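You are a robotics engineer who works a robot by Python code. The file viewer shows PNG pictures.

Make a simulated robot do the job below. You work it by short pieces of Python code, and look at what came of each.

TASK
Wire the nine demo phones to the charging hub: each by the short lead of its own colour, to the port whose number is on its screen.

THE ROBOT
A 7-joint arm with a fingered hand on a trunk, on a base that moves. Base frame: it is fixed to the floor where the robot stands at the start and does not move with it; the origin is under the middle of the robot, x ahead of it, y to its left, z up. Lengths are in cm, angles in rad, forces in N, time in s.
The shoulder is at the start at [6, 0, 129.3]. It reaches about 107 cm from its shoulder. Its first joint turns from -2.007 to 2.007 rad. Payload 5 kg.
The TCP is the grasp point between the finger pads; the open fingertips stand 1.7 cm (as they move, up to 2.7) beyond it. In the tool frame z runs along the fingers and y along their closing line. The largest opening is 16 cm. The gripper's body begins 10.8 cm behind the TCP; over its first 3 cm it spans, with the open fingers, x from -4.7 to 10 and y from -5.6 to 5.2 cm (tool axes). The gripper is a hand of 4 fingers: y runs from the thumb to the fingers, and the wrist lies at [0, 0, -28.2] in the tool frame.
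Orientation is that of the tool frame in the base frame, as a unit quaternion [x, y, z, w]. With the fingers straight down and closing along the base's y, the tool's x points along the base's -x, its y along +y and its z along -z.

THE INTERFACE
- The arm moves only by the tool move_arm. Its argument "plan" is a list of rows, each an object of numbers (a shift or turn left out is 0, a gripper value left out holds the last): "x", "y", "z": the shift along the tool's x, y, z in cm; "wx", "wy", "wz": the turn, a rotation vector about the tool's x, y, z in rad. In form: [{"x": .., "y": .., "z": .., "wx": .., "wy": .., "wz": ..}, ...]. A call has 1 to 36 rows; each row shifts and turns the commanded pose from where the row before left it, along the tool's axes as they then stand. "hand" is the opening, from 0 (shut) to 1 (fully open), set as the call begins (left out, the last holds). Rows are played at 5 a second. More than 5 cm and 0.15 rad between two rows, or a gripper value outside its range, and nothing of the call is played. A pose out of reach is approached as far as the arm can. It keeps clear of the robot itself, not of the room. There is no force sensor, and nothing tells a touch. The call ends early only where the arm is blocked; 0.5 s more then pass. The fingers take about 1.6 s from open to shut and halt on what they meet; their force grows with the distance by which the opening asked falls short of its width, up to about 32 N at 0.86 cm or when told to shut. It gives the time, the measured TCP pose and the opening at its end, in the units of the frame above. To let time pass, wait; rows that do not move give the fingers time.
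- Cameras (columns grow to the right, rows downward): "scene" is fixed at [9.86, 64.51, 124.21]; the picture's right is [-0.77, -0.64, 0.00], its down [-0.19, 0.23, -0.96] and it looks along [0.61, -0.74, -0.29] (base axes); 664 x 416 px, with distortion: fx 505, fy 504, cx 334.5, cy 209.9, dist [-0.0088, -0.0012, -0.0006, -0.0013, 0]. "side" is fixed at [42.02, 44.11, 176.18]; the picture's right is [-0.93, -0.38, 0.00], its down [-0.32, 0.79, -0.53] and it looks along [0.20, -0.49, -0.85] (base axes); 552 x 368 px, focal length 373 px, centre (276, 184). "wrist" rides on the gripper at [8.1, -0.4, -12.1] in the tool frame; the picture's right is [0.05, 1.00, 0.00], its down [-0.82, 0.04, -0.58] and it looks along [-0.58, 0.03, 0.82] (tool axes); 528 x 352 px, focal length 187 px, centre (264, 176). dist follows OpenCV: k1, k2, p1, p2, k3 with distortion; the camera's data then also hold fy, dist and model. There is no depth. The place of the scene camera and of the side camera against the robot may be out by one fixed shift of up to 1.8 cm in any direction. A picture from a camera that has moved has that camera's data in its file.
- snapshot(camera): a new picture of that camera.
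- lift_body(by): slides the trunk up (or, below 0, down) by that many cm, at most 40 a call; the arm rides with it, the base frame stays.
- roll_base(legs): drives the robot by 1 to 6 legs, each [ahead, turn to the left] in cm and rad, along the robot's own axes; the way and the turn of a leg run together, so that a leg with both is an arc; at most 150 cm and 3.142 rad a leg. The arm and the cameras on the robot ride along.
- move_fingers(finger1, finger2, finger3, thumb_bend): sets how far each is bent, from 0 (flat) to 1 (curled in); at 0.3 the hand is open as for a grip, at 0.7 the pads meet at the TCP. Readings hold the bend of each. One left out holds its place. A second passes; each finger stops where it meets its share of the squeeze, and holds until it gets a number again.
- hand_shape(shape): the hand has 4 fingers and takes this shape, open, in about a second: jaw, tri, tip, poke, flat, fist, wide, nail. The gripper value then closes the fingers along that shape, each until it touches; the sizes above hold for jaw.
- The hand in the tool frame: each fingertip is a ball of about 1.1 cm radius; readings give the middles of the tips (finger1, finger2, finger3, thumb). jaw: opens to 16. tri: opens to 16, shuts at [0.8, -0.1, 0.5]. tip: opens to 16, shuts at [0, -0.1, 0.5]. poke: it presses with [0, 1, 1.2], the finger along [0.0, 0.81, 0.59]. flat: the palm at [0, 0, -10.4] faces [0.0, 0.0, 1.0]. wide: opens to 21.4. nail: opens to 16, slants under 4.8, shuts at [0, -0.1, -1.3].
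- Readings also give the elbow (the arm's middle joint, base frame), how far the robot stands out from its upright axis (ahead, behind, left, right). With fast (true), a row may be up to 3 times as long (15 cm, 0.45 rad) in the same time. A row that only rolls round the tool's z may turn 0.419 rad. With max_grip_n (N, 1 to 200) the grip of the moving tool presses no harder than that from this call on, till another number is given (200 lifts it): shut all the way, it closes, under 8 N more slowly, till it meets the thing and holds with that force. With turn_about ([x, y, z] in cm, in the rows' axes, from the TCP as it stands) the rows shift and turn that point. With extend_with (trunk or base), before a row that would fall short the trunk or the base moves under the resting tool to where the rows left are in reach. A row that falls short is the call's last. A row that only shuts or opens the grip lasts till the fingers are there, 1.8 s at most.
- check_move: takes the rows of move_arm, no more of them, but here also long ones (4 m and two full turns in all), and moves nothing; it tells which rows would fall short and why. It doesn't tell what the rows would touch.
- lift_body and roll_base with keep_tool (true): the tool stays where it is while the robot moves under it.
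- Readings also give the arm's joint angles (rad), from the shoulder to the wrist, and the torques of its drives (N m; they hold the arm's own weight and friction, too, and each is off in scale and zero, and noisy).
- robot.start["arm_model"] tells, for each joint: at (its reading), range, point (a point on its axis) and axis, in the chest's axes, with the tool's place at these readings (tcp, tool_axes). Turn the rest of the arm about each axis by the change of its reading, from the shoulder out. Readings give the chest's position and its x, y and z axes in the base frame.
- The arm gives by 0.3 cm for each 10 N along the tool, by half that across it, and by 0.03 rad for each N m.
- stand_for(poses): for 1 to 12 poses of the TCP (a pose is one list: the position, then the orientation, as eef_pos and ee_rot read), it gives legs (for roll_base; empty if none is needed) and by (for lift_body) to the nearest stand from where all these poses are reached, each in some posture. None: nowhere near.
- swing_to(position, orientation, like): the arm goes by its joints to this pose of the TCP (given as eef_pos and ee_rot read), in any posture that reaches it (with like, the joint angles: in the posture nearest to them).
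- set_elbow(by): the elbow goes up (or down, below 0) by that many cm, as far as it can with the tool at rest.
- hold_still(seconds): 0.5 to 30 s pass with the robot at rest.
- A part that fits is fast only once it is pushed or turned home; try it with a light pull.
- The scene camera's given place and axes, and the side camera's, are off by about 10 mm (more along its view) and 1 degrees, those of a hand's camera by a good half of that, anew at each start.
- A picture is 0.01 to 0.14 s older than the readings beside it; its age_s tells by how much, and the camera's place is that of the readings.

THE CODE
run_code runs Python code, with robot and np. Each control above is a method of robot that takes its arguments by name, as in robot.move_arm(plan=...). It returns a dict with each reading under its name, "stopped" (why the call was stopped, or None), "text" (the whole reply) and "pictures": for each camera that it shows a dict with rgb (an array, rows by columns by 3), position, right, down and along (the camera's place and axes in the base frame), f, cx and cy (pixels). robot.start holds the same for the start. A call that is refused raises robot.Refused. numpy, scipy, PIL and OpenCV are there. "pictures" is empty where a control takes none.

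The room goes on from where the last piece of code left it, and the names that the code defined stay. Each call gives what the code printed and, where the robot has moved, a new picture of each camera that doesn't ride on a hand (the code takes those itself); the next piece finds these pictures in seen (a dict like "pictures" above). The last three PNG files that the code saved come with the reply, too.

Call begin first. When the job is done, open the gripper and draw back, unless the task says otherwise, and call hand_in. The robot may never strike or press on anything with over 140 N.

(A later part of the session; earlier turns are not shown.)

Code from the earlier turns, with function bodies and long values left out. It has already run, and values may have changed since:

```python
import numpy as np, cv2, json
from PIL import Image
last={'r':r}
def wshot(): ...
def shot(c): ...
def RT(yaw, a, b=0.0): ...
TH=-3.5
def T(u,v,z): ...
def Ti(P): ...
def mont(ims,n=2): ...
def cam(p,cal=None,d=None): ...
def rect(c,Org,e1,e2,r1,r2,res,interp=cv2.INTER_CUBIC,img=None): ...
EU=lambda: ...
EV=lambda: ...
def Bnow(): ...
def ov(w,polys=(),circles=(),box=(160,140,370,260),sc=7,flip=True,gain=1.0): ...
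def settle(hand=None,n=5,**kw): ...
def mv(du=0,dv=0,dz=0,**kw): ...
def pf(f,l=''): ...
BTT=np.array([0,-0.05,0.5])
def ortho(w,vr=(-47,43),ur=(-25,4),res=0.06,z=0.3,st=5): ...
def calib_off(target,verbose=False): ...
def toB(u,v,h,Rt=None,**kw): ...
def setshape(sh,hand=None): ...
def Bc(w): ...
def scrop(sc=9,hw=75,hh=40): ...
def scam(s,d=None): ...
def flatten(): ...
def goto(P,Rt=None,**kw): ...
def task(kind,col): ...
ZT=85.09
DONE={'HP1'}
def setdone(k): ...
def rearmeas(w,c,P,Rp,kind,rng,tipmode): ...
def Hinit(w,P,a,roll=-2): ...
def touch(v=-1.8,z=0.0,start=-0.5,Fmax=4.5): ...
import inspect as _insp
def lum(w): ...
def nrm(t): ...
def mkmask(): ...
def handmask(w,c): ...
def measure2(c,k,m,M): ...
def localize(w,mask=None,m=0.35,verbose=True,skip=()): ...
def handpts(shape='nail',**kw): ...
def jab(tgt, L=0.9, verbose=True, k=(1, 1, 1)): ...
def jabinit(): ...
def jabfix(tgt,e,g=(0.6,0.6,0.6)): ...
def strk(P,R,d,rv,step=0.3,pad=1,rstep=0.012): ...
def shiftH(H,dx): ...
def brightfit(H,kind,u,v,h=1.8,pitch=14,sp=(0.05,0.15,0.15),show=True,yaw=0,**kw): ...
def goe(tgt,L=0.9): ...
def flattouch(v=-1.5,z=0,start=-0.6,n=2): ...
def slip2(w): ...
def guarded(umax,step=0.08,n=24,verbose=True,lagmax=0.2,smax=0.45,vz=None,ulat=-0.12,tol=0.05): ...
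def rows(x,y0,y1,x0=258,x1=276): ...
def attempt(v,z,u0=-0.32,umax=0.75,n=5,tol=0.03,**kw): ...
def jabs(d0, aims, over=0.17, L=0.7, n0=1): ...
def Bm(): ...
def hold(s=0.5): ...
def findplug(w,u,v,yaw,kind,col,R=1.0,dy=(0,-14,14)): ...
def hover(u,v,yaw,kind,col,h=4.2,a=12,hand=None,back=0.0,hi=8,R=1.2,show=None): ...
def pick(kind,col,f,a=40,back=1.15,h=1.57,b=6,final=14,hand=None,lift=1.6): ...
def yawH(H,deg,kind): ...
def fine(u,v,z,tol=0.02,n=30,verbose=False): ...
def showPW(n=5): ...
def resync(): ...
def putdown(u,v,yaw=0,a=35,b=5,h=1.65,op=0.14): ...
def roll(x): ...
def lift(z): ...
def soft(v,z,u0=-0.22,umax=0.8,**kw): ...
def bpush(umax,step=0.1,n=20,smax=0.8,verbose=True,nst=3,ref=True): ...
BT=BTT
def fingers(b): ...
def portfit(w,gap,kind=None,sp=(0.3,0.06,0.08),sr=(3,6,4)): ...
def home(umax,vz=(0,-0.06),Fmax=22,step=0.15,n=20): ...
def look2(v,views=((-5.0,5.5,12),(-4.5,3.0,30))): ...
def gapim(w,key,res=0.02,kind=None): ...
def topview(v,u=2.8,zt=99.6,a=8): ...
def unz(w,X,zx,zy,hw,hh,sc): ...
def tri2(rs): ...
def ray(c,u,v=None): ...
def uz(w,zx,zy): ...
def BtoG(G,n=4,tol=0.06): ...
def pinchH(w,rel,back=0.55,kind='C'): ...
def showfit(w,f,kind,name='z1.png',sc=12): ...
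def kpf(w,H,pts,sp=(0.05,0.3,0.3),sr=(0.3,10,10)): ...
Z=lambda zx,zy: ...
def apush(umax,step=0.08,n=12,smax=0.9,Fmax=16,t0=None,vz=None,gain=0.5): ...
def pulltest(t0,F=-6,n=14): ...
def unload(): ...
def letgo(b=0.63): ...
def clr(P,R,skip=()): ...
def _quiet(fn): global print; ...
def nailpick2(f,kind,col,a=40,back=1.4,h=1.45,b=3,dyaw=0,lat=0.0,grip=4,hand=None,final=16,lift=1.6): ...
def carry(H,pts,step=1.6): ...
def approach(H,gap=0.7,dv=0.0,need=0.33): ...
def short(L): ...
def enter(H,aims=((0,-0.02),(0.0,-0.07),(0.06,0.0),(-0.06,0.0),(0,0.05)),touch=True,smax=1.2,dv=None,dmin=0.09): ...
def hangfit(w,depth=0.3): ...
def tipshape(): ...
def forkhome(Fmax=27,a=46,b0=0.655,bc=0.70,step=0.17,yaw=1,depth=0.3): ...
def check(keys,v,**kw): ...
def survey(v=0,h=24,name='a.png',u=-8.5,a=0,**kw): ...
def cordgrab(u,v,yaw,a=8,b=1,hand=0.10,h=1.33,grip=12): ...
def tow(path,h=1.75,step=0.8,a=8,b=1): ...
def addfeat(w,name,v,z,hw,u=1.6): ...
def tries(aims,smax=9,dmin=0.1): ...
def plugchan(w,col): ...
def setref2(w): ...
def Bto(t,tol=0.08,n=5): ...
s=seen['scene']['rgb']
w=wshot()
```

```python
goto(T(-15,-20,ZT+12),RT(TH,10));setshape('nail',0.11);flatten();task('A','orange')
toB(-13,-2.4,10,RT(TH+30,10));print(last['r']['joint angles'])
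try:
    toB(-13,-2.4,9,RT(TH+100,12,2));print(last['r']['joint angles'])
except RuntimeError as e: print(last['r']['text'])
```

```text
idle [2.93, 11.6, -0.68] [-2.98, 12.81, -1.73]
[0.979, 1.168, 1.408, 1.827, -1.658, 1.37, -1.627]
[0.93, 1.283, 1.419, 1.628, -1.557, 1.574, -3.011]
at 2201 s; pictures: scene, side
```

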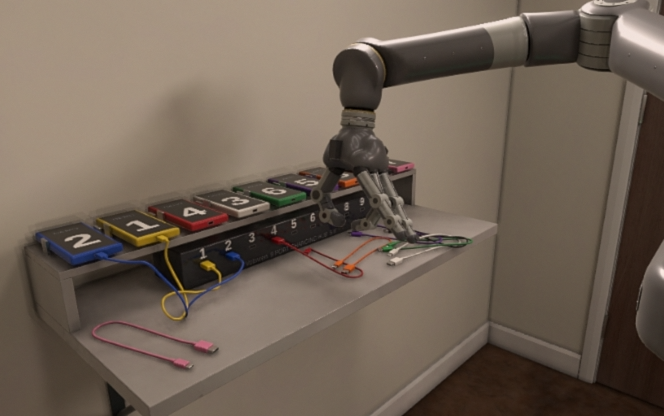

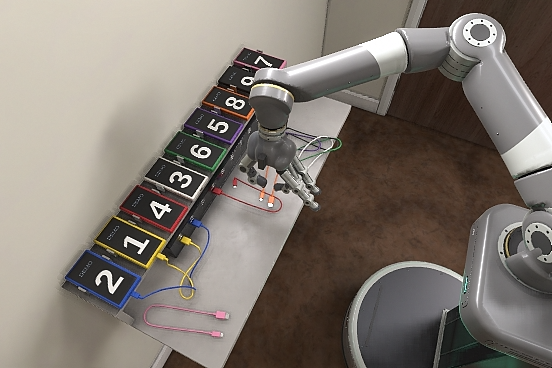

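```python
print(BT,BTT)
L_=handpts(shape='nail')
for a_,b_ in((8,0),(40,3)):
    R_=RT(0,a_,b_);print(a_,[(l[0],(R_.apply(np.array(l[1])-BT)).round(1).tolist(),l[2]) for l in L_ if R_.apply(np.array(l[1])-BT)[2]-l[2]<3])
toB(-13,-2.4,5,RT(TH+92,12,0),pad=1);hold();w=calib_off(None,True);print(last['r']['joint angles'])
f=findplug(w,-13,-2.4,102,'A','orange');pf(f)
Image.fromarray(ortho(w,vr=(-12,6),ur=(-20,0),res=0.025,st=1)).save('a.png')
```

```text
[ 0.   -0.05 -1.3 ] [ 0.   -0.05  0.5 ]
8 [('thumb', [-0.0, -1.7, 0.0], np.float64(1.2)), ('thumb', [-0.0, -2.3, 0.3], np.float64(1.25)), ('thumb', [-0.1, -3.0, 0.5], np.float64(1.2999999999999998)), ('thumb', [-0.1, -3.6, 0.8], np.float64(1.3499999999999999)), ('thumb', [-0.1, -4.2, 1.0], np.float64(1.4)), ('thumb', [-0.1, -4.2, 1.0], np.float64(1.4)), ('thumb', [-0.3, -4.8, 1.8], np.float64(1.4999999999999998)), ('thumb', [-0.4, -5.4, 2.6], np.float64(1.6)), ('thumb', [-0.5, -6.0, 3.4], np.float64(1.7000000000000002)), ('thumb', [-0.6, -6.5, 4.3], np.float64(1.8)), ('thumb', [-0.6, -6.5, 4.3], np.float64(1.8)), ('f2', [0.0, 1.5, -0.1], np.float64(1.0)), ('f2', [-0.0, 2.1, 0.1], np.float64(1.05)), ('f2', [-0.0, 2.7, 0.3], np.float64(1.1)), ('f2', [-0.1, 3.3, 0.5], np.float64(1.15)), ('f2', [-0.1, 3.9, 0.7], np.float64(1.2)), ('f2', [-0.1, 3.9, 0.7], np.float64(1.2)), ('f2', [-0.2, 4.4, 1.5], np.float64(1.25)), ('f2', [-0.3, 4.8, 2.3], np.float64(1.2999999999999998)), ('f2', [-0.4, 5.3, 3.1], np.float64(1.3499999999999999)), ('f2', [-0.6, 5.7, 4.0], np.float64(1.4)), ('f2', [-0.6, 5.7, 4.0], np.float64(1.4)), ('f1', [-3.0, 12.7, -0.1], np.float64(1.0)), ('f1', [-3.1, 12.3, 0.4], np.float64(1.05)), ('f1', [-3.2, 12.0, 0.9], np.float64(1.1)), ('f1', [-3.2, 11.6, 1.5], np.float64(1.15)), ('f1', [-3.3, 11.3, 2.0], np.float64(1.2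)), ('f1', [-3.3, 11.3, 2.0], np.float64(1.2)), ('f1', [-3.4, 10.6, 2.7], np.float64(1.25)), ('f1', [-3.5, 10.0, 3.4], np.float64(1.2999999999999998)), ('f1', [-3.6, 9.4, 4.1], np.float64(1.3499999999999999)), ('f3', [2.9, 12.7, 0.8], np.float64(1.0)), ('f3', [2.9, 12.3, 1.3], np.float64(1.05)), ('f3', [2.8, 12.0, 1.8], np.float64(1.1)), ('f3', [2.7, 11.6, 2.3], np.float64(1.15)), ('f3', [2.6, 11.3, 2.8], np.float64(1.2)), ('f3', [2.6, 11.3, 2.8], np.float64(1.2)), ('f3', [2.5, 10.6, 3.5], np.float64(1.25)), ('f3', [2.4, 10.0, 4.2], np.float64(1.2999999999999998)), ('f1', [-2.8, 11.5, -1.0], 1.0), ('f3', [2.9, 12.9, 0.8], 1.0)]
40 [('thumb', [-0.0, -1.7, -0.1], np.float64(1.2)), ('thumb', [-0.2, -2.3, 0.1], np.float64(1.25)), ('thumb', [-0.3, -3.0, 0.2], np.float64(1.2999999999999998)), ('thumb', [-0.5, -3.6, 0.4], np.float64(1.3499999999999999)), ('thumb', [-0.6, -4.2, 0.5], np.float64(1.4)), ('thumb', [-0.6, -4.2, 0.5], np.float64(1.4)), ('thumb', [-1.2, -4.9, 1.1], np.float64(1.4999999999999998)), ('thumb', [-1.7, -5.5, 1.7], np.float64(1.6)), ('thumb', [-2.2, -6.1, 2.3], np.float64(1.7000000000000002)), ('thumb', [-2.8, -6.7, 2.9], np.float64(1.8)), ('thumb', [-2.8, -6.7, 2.9], np.float64(1.8)), ('thumb', [-3.6, -6.2, 4.0], np.float64(1.9000000000000001)), ('f2', [0.1, 1.5, 0.0], np.float64(1.0)), ('f2', [-0.1, 2.1, 0.2], np.float64(1.05)), ('f2', [-0.2, 2.7, 0.4], np.float64(1.1)), ('f2', [-0.3, 3.3, 0.6], np.float64(1.15)), ('f2', [-0.4, 3.9, 0.7], np.float64(1.2)), ('f2', [-0.4, 3.9, 0.7], np.float64(1.2)), ('f2', [-1.0, 4.3, 1.4], np.float64(1.25)), ('f2', [-1.5, 4.7, 2.0], np.float64(1.2999999999999998)), ('f2', [-2.0, 5.1, 2.7], np.float64(1.3499999999999999)), ('f2', [-2.6, 5.6, 3.4], np.float64(1.4)), ('f2', [-2.6, 5.6, 3.4], np.float64(1.4)), ('f2', [-3.3, 5.0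, 4.2], np.float64(1.4249999999999998)), ('f1', [-2.5, 12.7, -1.0], np.float64(1.0)), ('f1', [-2.9, 12.3, -0.6], np.float64(1.05)), ('f1', [-3.2, 12.0, -0.2], np.float64(1.1)), ('f1', [-3.5, 11.6, 0.1], np.float64(1.15)), ('f1', [-3.8, 11.2, 0.5], np.float64(1.2)), ('f1', [-3.8, 11.2, 0.5], np.float64(1.2)), ('f1', [-4.3, 10.6, 1.0], np.float64(1.25)), ('f1', [-4.8, 9.9, 1.5], np.float64(1.2999999999999998)), ('f1', [-5.2, 9.3, 2.1], np.float64(1.3499999999999999)), ('f1', [-5.7, 8.6, 2.6], np.float64(1.4)), ('f1', [-5.7, 8.6, 2.6], np.float64(1.4)), ('f1', [-6.3, 7.4, 3.2], np.float64(1.4249999999999998)), ('f1', [-6.8, 6.2, 3.8], np.float64(1.45)), ('f1', [-7.3, 5.0, 4.4], np.float64(1.475)), ('f3', [2.1, 12.5, 2.9], np.float64(1.0)), ('f3', [1.7, 12.1, 3.2], np.float64(1.05)), ('f3', [1.4, 11.8, 3.6], np.float64(1.1)), ('f3', [1.1, 11.4, 4.0], np.float64(1.15)), ('cam', [-13.8, -2.1, 3.3], np.float64(1.9)), ('cam', [-13.8, -1.3, 3.3], np.float64(1.9)), ('cam', [-13.8, -0.5, 3.4], np.float64(1.9)), ('cam', [-13.8, 0.3, 3.4], np.float64(1.9)), ('cam', [-13.8, 1.1, 3.5], np.float64(1.9)), ('f1', [-1.9, 11.6, -1.8], 1.0), ('f3', [2.0, 12.7, 2.9], 1.0)]
off [0.24 0.09 0.04] 2
[0.962, 1.342, 1.395, 1.693, -1.621, 1.452, -2.793]
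 [-13.02  -2.7   85.47] [106.3   0.   -0. ] rms 0.28 n 57 dx [ 0.   -0.   -0.   -0.   -0.    0.14]
at 2203 s; pictures: scene, side, a.png
```

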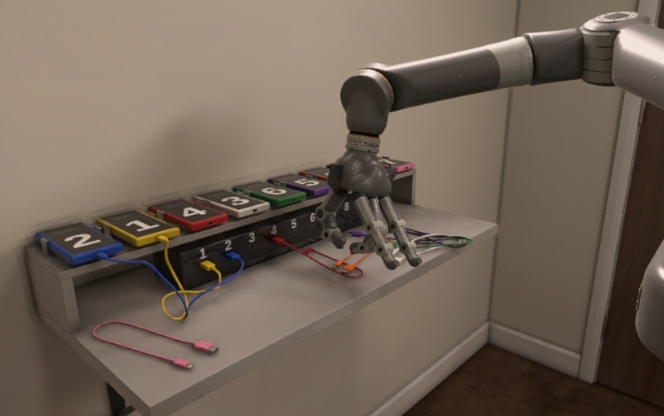

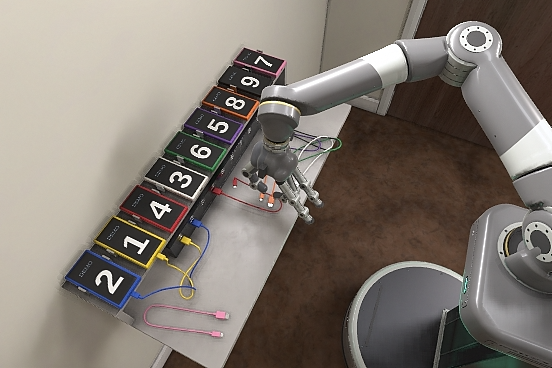

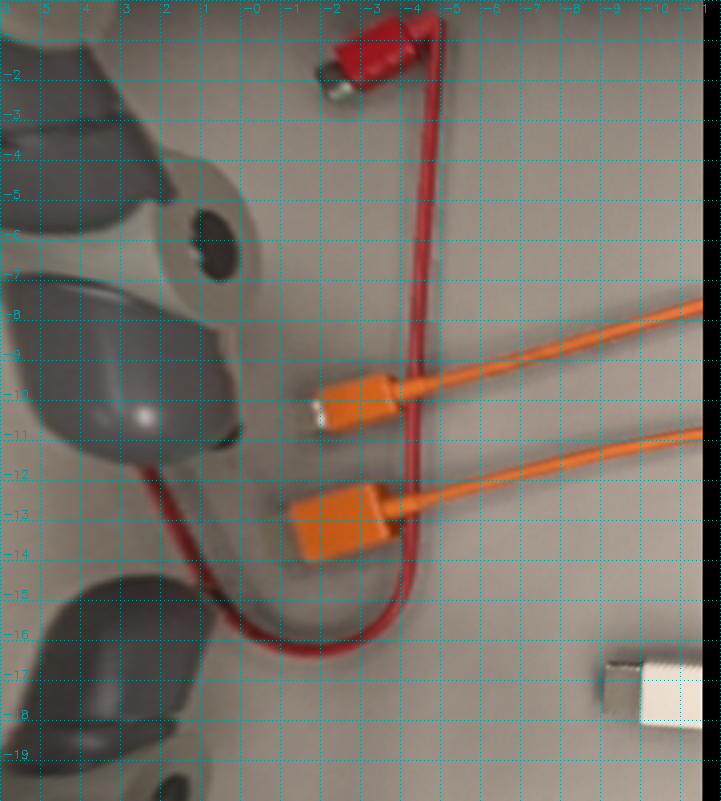

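```python
ws=cordgrab(-13.02,-2.75,100,a=10,b=-2,hand=0.095,h=1.6,grip=12)
mv(0,0.5,2,step=0.6,pad=1);ws.append(wshot());print(last['r']['fingertips'])
toB(-12,0,10,RT(TH+95,10,0),step=1.2);s1=robot.snapshot(camera='scene')['pictures']['scene']['rgb']
toB(-12,0,19,RT(TH+85,10,0),step=1.2);hold(1)
Image.fromarray(mont([ov(x,box=(234,130,294,200),sc=5,gain=1.3) for x in ws],4)).save('a.png')
s2=robot.snapshot(camera='scene')['pictures']['scene']['rgb']
Image.fromarray(np.hstack([cv2.resize(s[130:300,270:470],None,fx=3,fy=3,interpolation=cv2.INTER_CUBIC) for s in (s1,s2)])).save('z1.png')
```

```text
idle [3.03, 12.53, -1.58] [-3.02, 12.82, -1.81]
  grab h 1.5 Fz -2 gap 1.52
[[3.03, 12.53, -1.58], [-0.03, 1.37, -1.1], [-3.02, 12.82, -1.81], [-0.03, -1.72, -1.37]]
at 2225 s; pictures: scene, side, a.png, z1.png
```

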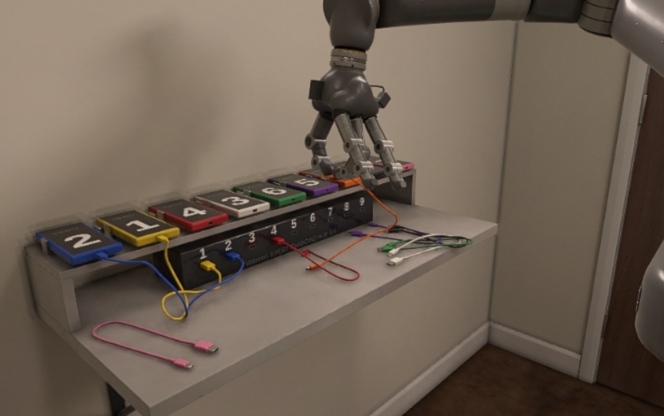

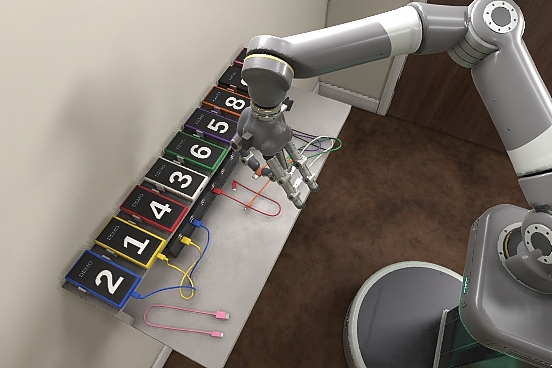

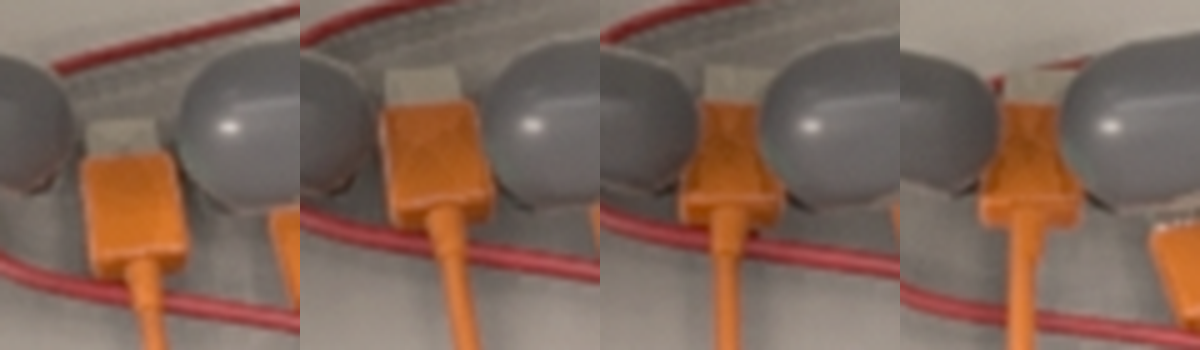

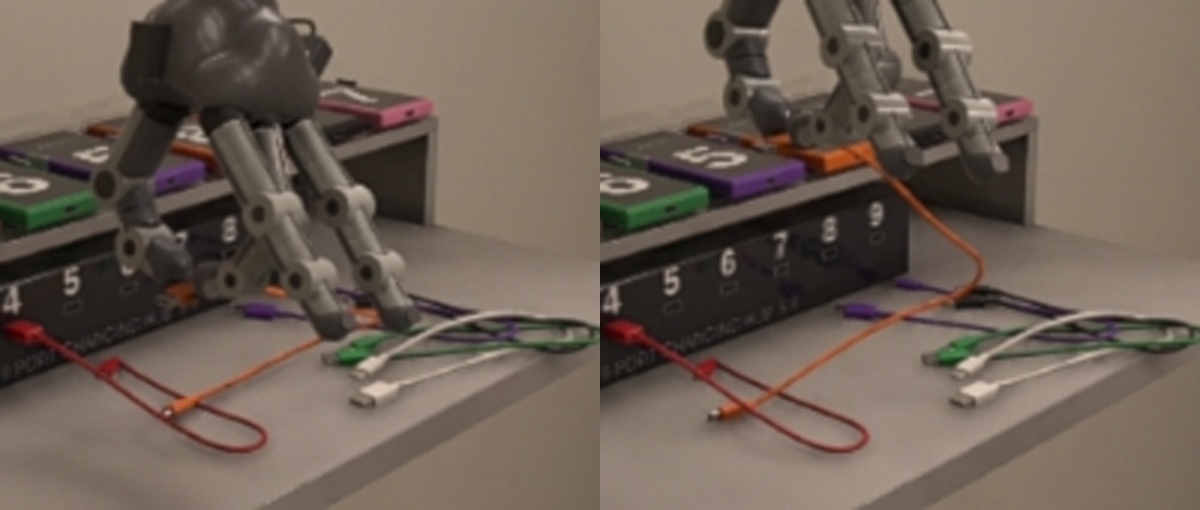

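```python
def sc2(box=(270,100,500,300),f=3): 
    s=robot.snapshot(camera='scene')['pictures']['scene']['rgb'];return cv2.resize(s[box[1]:box[3],box[0]:box[2]],None,fx=f,fy=f,interpolation=cv2.INTER_CUBIC)
toB(-11,-8,24,RT(TH+70,10,0),step=1.2);s1=sc2()
toB(-10,-12,33,RT(TH+50,10,0),step=1.2);hold(1);s2=sc2();print(last['r']['fingertips'])
Image.fromarray(np.hstack([s1,s2])).save('z1.png')
```

```text
[[3.03, 12.53, -1.58], [-0.03, 1.37, -1.1], [-3.02, 12.82, -1.81], [-0.03, -1.72, -1.37]]
at 2232 s; pictures: scene, side, z1.png
```

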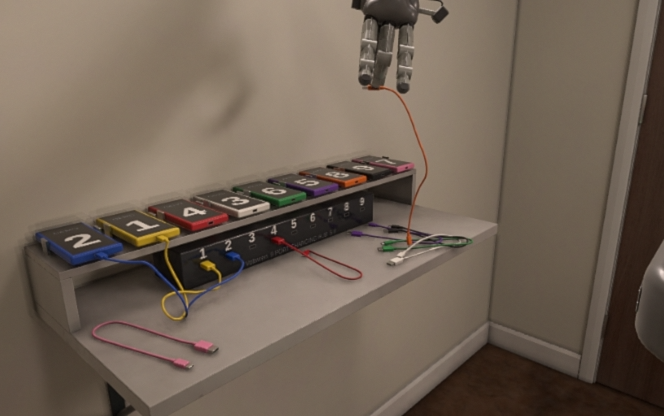

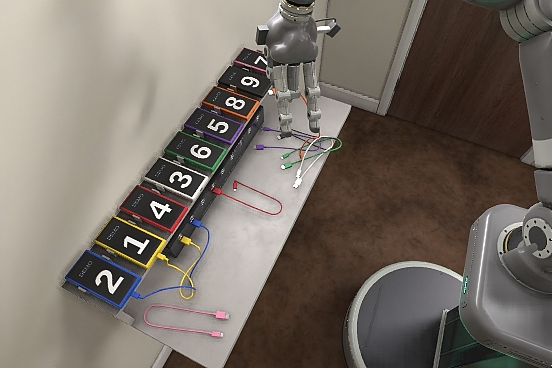

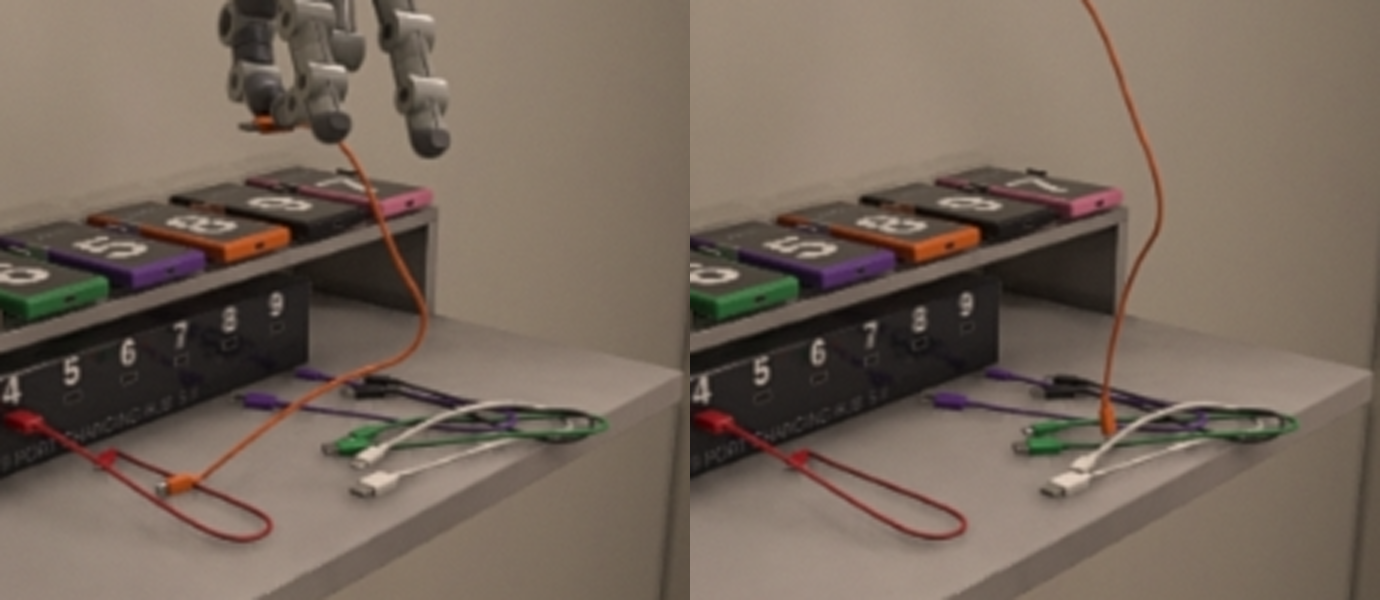

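```python
toB(-9,-13,40,RT(TH+40,10,0),step=1.2);toB(-2,-40,40,RT(TH,10,4),step=1.5,rstep=0.06);hold(3)
s1=sc2((300,30,530,280),3)
sd=robot.snapshot(camera='side')['pictures']['side']['rgb']
Image.fromarray(s1).save('z1.png');print(last['r']['fingertips'])
```

```text
Traceback (most recent call last):
  File "code282", line 2, in <module>
    toB(-9,-13,40,RT(TH+40,10,0),step=1.2);toB(-2,-40,40,RT(TH,10,4),step=1.5,rstep=0.06);hold(3)
                                           ~~~^^^^^^^^^^^^^^^^^^^^^^^^^^^^^^^^^^^^^^^^^^^
  File "code61", line 15, in toB
    def toB(u,v,h,Rt=None,**kw): return gotoB(T(u,v,ZT+h)-OFF['v'],Rt,**kw)
                                        ~~~~~^^^^^^^^^^^^^^^^^^^^^^^^^^^^^^
  File "code15", line 8, in gotoB
    return goto(np.array(B)-Rt.apply(BT),Rt,**kw)
  File "code130", line 7, in goto
    cmd['P'],cmd['R']=p,R;OFF['v']=np.zeros(3);raise RuntimeError('fell short: '+r['text'][:200])
                                               ^^^^^^^^^^^^^^^^^^^^^^^^^^^^^^^^^^^^^^^^^^^^^^^^^^
RuntimeError: fell short: clock: 2237.9
eef_pos: [68.07, -37.83, 124.11]
ee_rot: [0.053, 0.994, 0.022, 0.09]
gripper_width: 13.09
shape: fingers
bend: [0.01, 0.73, 0.0, 0.59]
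fingertips: [[3.03, 12.53, -1.58], [-0.03, 1.37, -1
at 2238 s; pictures: scene, side
```

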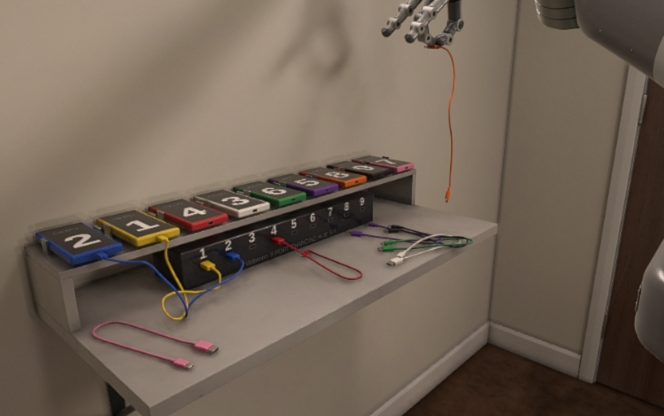

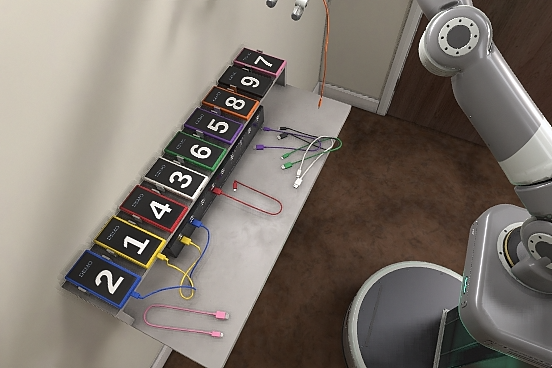

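```python
print(last['r']['text'][200:700]);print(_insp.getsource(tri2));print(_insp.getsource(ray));print(Ti(Bnow()))
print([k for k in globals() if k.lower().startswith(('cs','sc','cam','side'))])
```

```text
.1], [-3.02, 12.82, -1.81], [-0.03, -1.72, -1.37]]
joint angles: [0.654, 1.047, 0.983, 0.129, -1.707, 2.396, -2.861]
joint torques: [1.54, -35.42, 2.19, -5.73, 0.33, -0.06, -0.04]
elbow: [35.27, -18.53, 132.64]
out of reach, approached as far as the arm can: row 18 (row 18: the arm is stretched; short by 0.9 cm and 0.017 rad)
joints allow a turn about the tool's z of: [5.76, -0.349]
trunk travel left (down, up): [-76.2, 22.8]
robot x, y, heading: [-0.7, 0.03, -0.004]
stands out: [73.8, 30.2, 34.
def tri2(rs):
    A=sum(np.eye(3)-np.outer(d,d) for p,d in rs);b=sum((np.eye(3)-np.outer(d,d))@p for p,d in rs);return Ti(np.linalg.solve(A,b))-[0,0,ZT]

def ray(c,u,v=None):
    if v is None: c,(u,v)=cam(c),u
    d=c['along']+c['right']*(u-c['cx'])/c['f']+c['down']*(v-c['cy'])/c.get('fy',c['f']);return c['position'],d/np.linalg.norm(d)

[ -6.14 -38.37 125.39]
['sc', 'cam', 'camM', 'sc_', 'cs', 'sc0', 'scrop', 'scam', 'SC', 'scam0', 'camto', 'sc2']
at 2238 s; pictures: none, as the robot has not moved
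```

```python
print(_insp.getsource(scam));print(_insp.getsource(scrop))
hold(2)
cs_=scam('scene');cd_=scam('side')
```

```text
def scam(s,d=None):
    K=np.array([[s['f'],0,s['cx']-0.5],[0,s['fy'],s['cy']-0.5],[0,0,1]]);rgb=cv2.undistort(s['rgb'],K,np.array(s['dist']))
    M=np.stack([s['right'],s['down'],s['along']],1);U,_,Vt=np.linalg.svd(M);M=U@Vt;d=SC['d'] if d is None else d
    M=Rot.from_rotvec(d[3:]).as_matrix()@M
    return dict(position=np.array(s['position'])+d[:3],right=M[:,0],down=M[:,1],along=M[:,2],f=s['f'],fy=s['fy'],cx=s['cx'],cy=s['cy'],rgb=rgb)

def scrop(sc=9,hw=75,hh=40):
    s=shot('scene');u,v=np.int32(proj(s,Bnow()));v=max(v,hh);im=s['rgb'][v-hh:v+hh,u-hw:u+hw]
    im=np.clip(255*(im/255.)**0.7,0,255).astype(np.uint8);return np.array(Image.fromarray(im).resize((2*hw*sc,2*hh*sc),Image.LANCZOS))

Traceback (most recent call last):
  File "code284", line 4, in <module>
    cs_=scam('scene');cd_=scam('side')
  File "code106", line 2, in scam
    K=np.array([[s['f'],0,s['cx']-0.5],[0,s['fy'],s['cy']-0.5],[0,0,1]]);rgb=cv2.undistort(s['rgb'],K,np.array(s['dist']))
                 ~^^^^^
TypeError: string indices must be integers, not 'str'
at 2243 s; pictures: scene, side
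```

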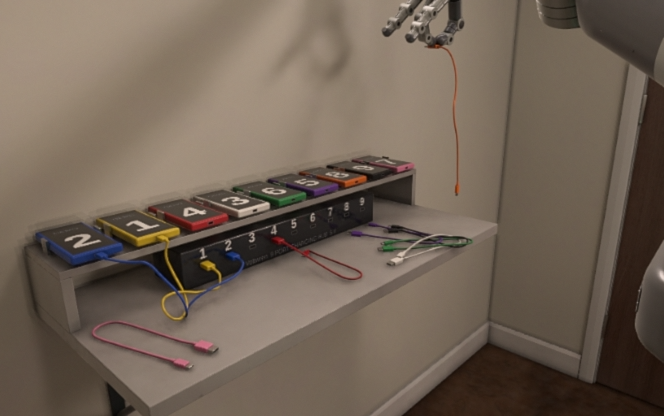

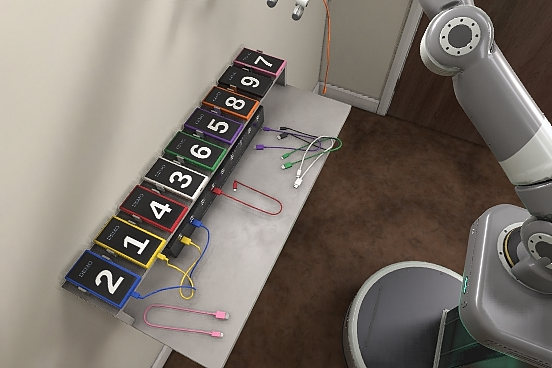

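```python
hold(4);a_=shot('scene');b_=shot('side')
print(tri2([ray(a_,457,193),ray(b_,325,93)]),tri2([ray(a_,447,200),ray(b_,320,106)]))
```

```text
[-14.61 -39.86   9.04] [-15.12 -34.7    8.54]
at 2247 s; pictures: scene, side
```

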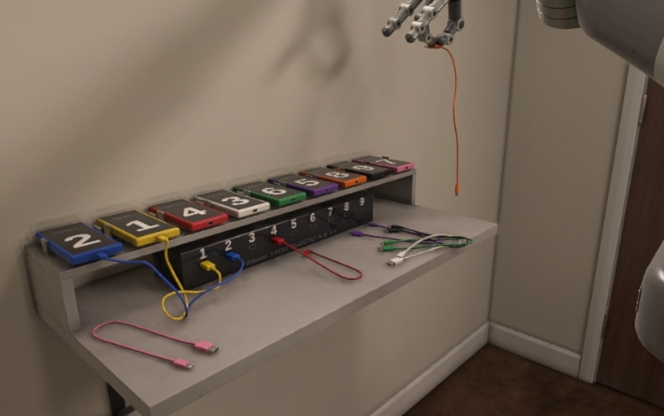

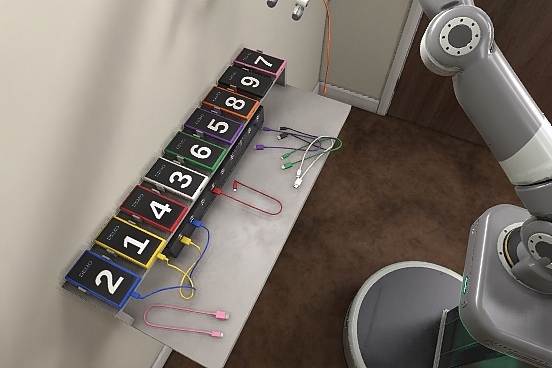

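```python
toB(-3,-39.5,36,RT(TH,35,4),step=0.6,rstep=0.04);hold(3);s1=sc2((300,60,530,280),2.5)
toB(-1,-39.5,30,RT(TH,35,4),step=0.6);hold(1);s2=sc2((300,60,530,280),2.5)
toB(-1,-38.5,22,RT(TH,25,4),step=0.8);hold(1);s3=sc2((300,60,530,280),2.5)
Image.fromarray(np.hstack([s1,s2,s3])).save('z1.png')
```

```text
at 2261 s; pictures: scene, side, z1.png
```

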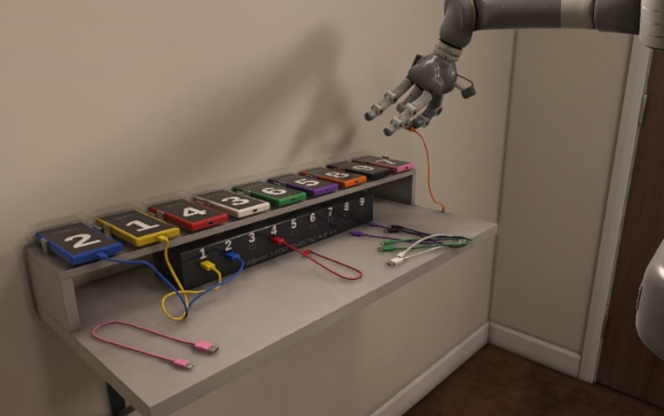

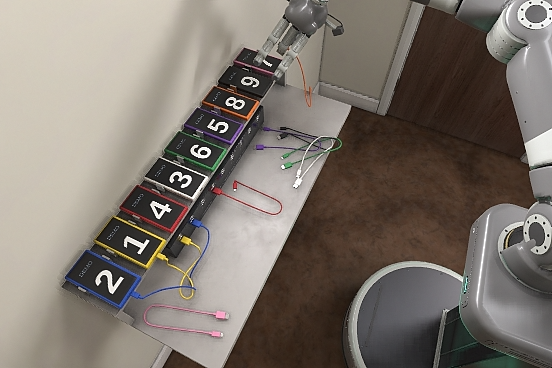

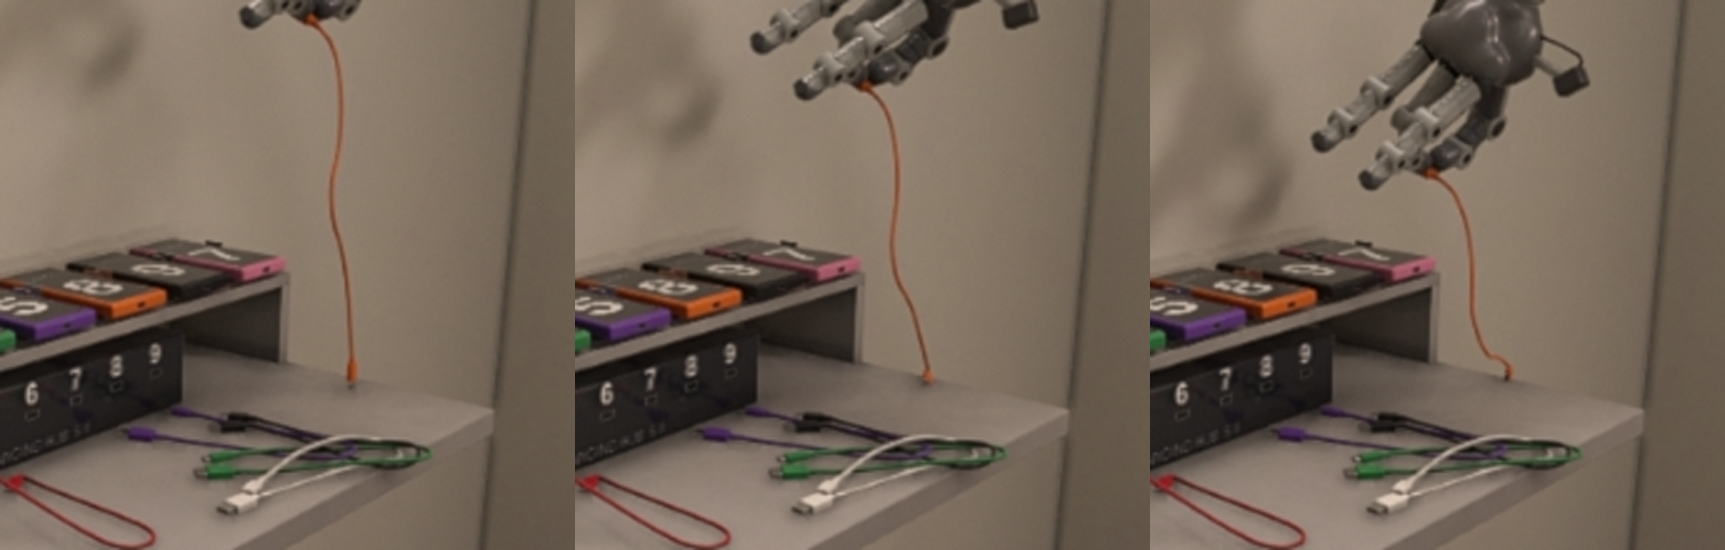

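```python
def sd2(box=(230,60,370,200),f=4):
    s=robot.snapshot(camera='side')['pictures']['side']['rgb'];return cv2.resize(s[box[1]:box[3],box[0]:box[2]],None,fx=f,fy=f,interpolation=cv2.INTER_CUBIC)
toB(-3,-36.5,17,RT(TH+5,15,4),step=0.8);s1=sd2();c1=sc2((360,130,500,270),4)
toB(-4.5,-36,10,RT(TH+10,12,5),step=0.8);s2=sd2();c2=sc2((360,130,500,270),4)
Image.fromarray(np.vstack([np.hstack([s1,s2]),np.hstack([c1,c2])])).save('z1.png')
```

```text
at 2265 s; pictures: scene, side, z1.png
```

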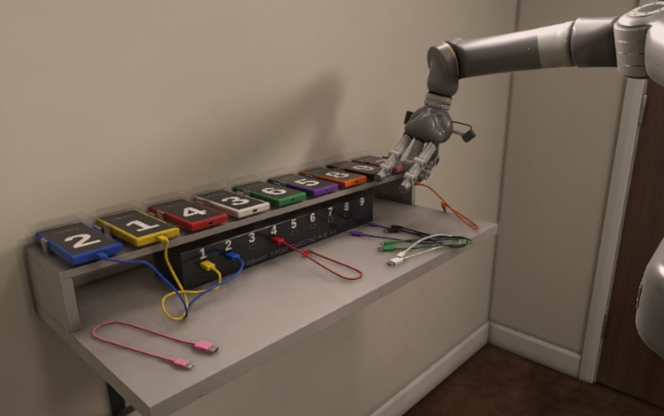

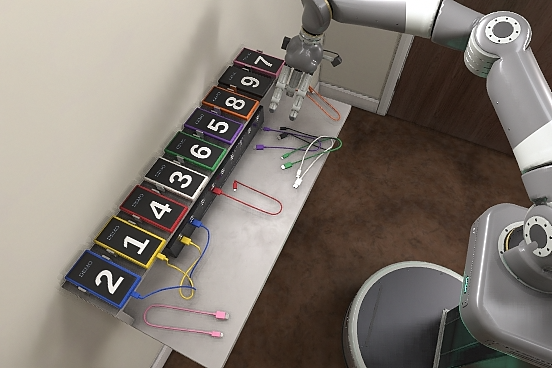

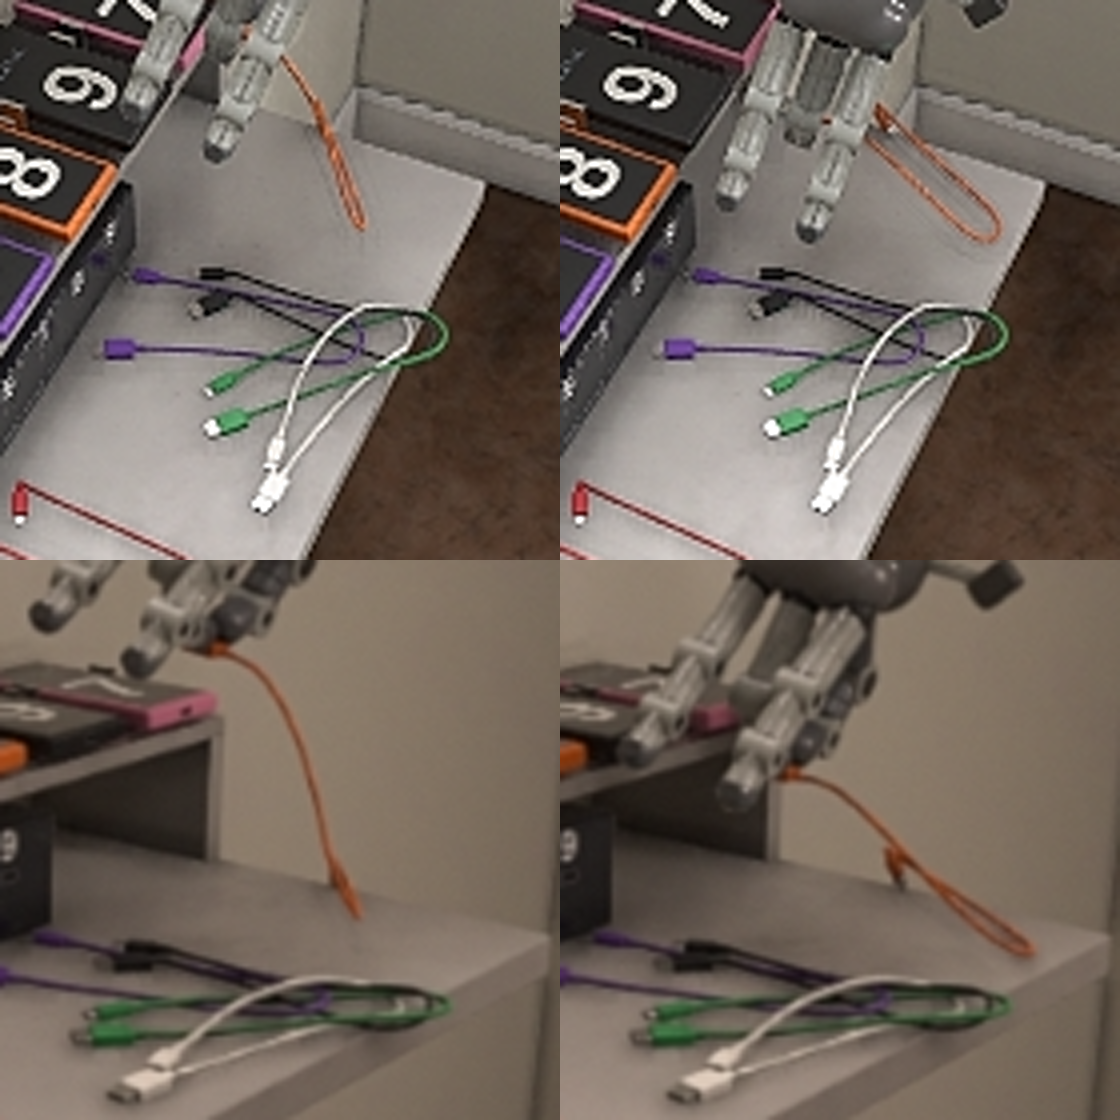

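```python
toB(-5.5,-35.3,5,RT(TH+5,10,5),step=0.8);c1=sc2((360,150,500,270),4)
toB(-7,-35,2.2,RT(TH+5,10,4),step=0.6);c2=sc2((360,150,500,270),4);w=calib_off(None,True)
Image.fromarray(np.hstack([c1,c2])).save('z1.png')
Image.fromarray(cv2.resize(w['rgb'][::-1,::-1],None,fx=2,fy=2,interpolation=cv2.INTER_CUBIC)).save('a.png')
```

```text
off [0.21 0.   0.02] 0
at 2270 s; pictures: scene, side, z1.png, a.png
```

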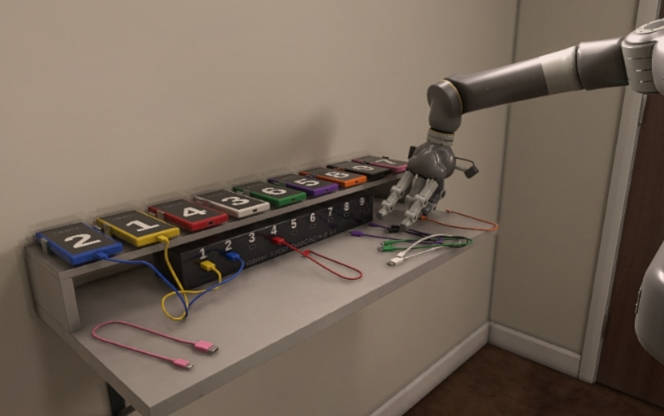

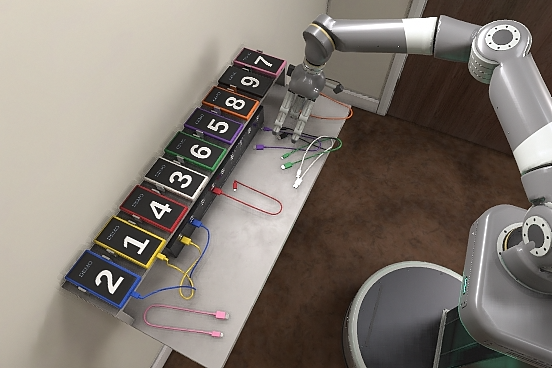

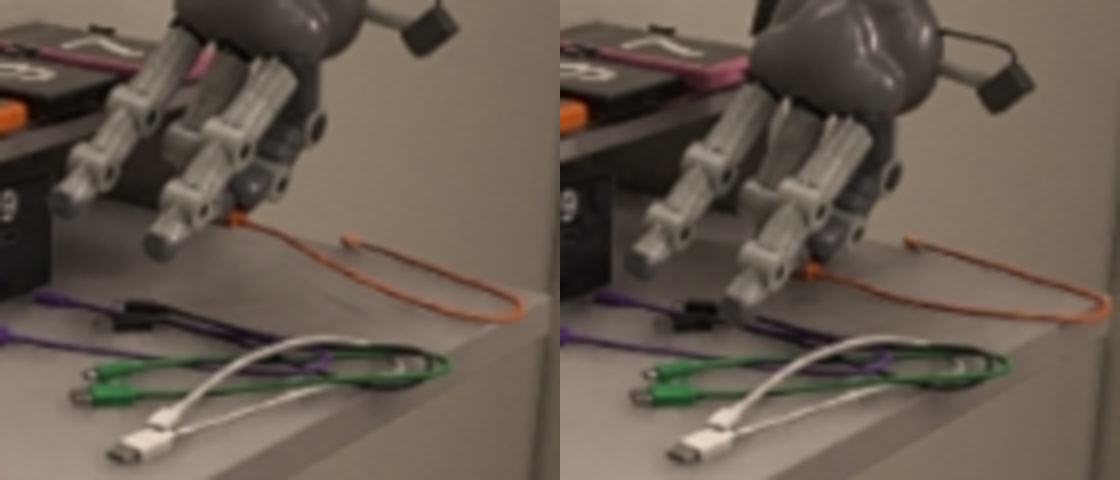

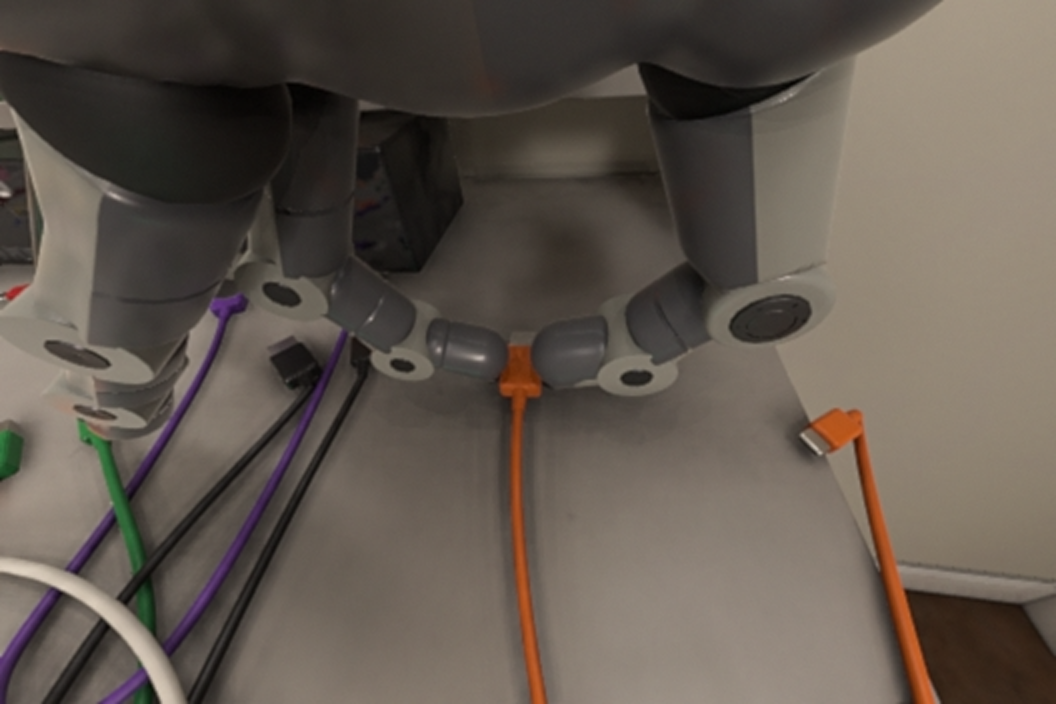

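```python
toB(-4.5,-31,3.5,RT(TH-10,10,6),step=0.8);w1=wshot()
toB(-4.5,-28,4.5,RT(TH-15,14,8),step=0.8);w2=wshot()
Image.fromarray(np.hstack([cv2.resize(w['rgb'][::-1,::-1],None,fx=1.5,fy=1.5,interpolation=cv2.INTER_CUBIC) for w in (w1,w2)])).save('a.png')
```

```text
Traceback (most recent call last):
  File "code61", line 15, in toB
    def toB(u,v,h,Rt=None,**kw): return gotoB(T(u,v,ZT+h)-OFF['v'],Rt,**kw)
                                        ~~~~~^^^^^^^^^^^^^^^^^^^^^^^^^^^^^^
  File "code15", line 8, in gotoB
    return goto(np.array(B)-Rt.apply(BT),Rt,**kw)
  File "code130", line 5, in goto
    r=_goto1(P,Rt,**kw);p,R=pose()
  File "code81", line 21, in goto
    if d<min(-0.15,d0-0.02): raise RuntimeError('would touch %s %.2f at t=%.2f'%(k,d,t))
                             ^^^^^^^^^^^^^^^^^^^^^^^^^^^^^^^^^^^^^^^^^^^^^^^^^^^^^^^^^^^
RuntimeError: would touch f3/hub -0.25 at t=1.00
at 2270 s; pictures: none, as the robot has not moved
```

```python
toB(-4.5,-31,3.5,RT(TH+5,12,6),step=0.8);w1=wshot()
toB(-4.5,-28,4.5,RT(TH+5,14,8),step=0.8);w2=wshot()
Image.fromarray(np.hstack([cv2.resize(w['rgb'][::-1,::-1],None,fx=1.5,fy=1.5,interpolation=cv2.INTER_CUBIC) for w in (w1,w2)])).save('a.png')
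```

```text
at 2274 s; pictures: scene, side, a.png
```

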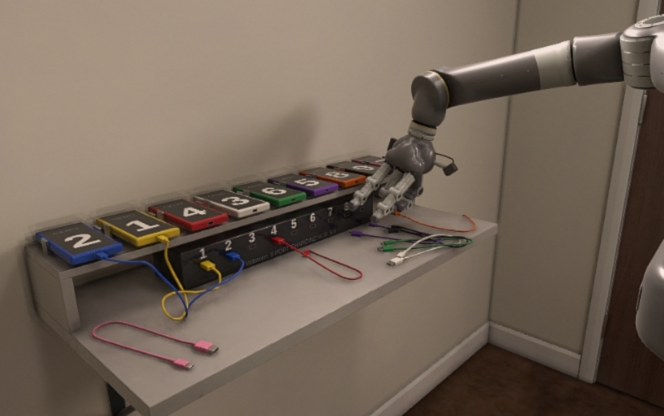

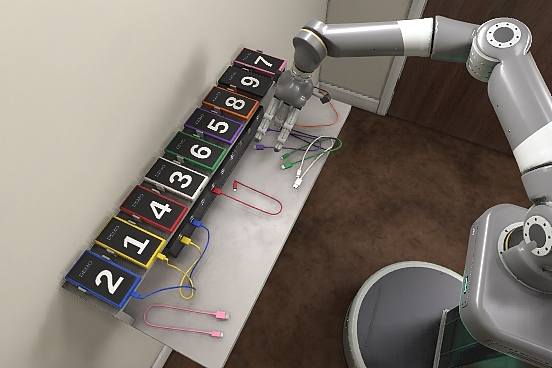

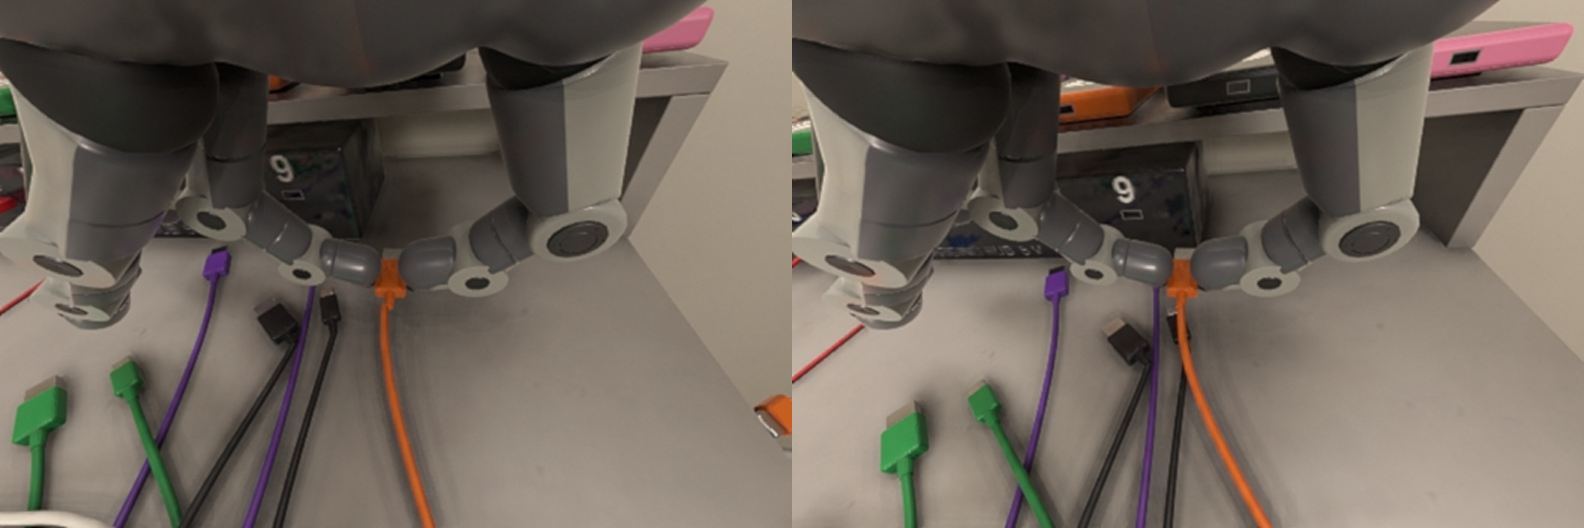

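```python
toB(-5,-28,14,RT(TH+5,14,6),step=1.2);toB(-6,-25,22,RT(TH+10,14,6),step=1.0);c1=sc2((380,150,500,260),4);d1=sd2((270,70,360,160),5)[:440]
toB(-8,-21,24,RT(TH+15,14,6),step=0.6);c2=sc2((380,150,500,260),4);d2=sd2((270,70,360,160),5)[:440]
Image.fromarray(np.vstack([np.hstack([c1,d1]),np.hstack([c2,d2])])).save('z1.png')
```

```text
at 2280 s; pictures: scene, side, z1.png
```

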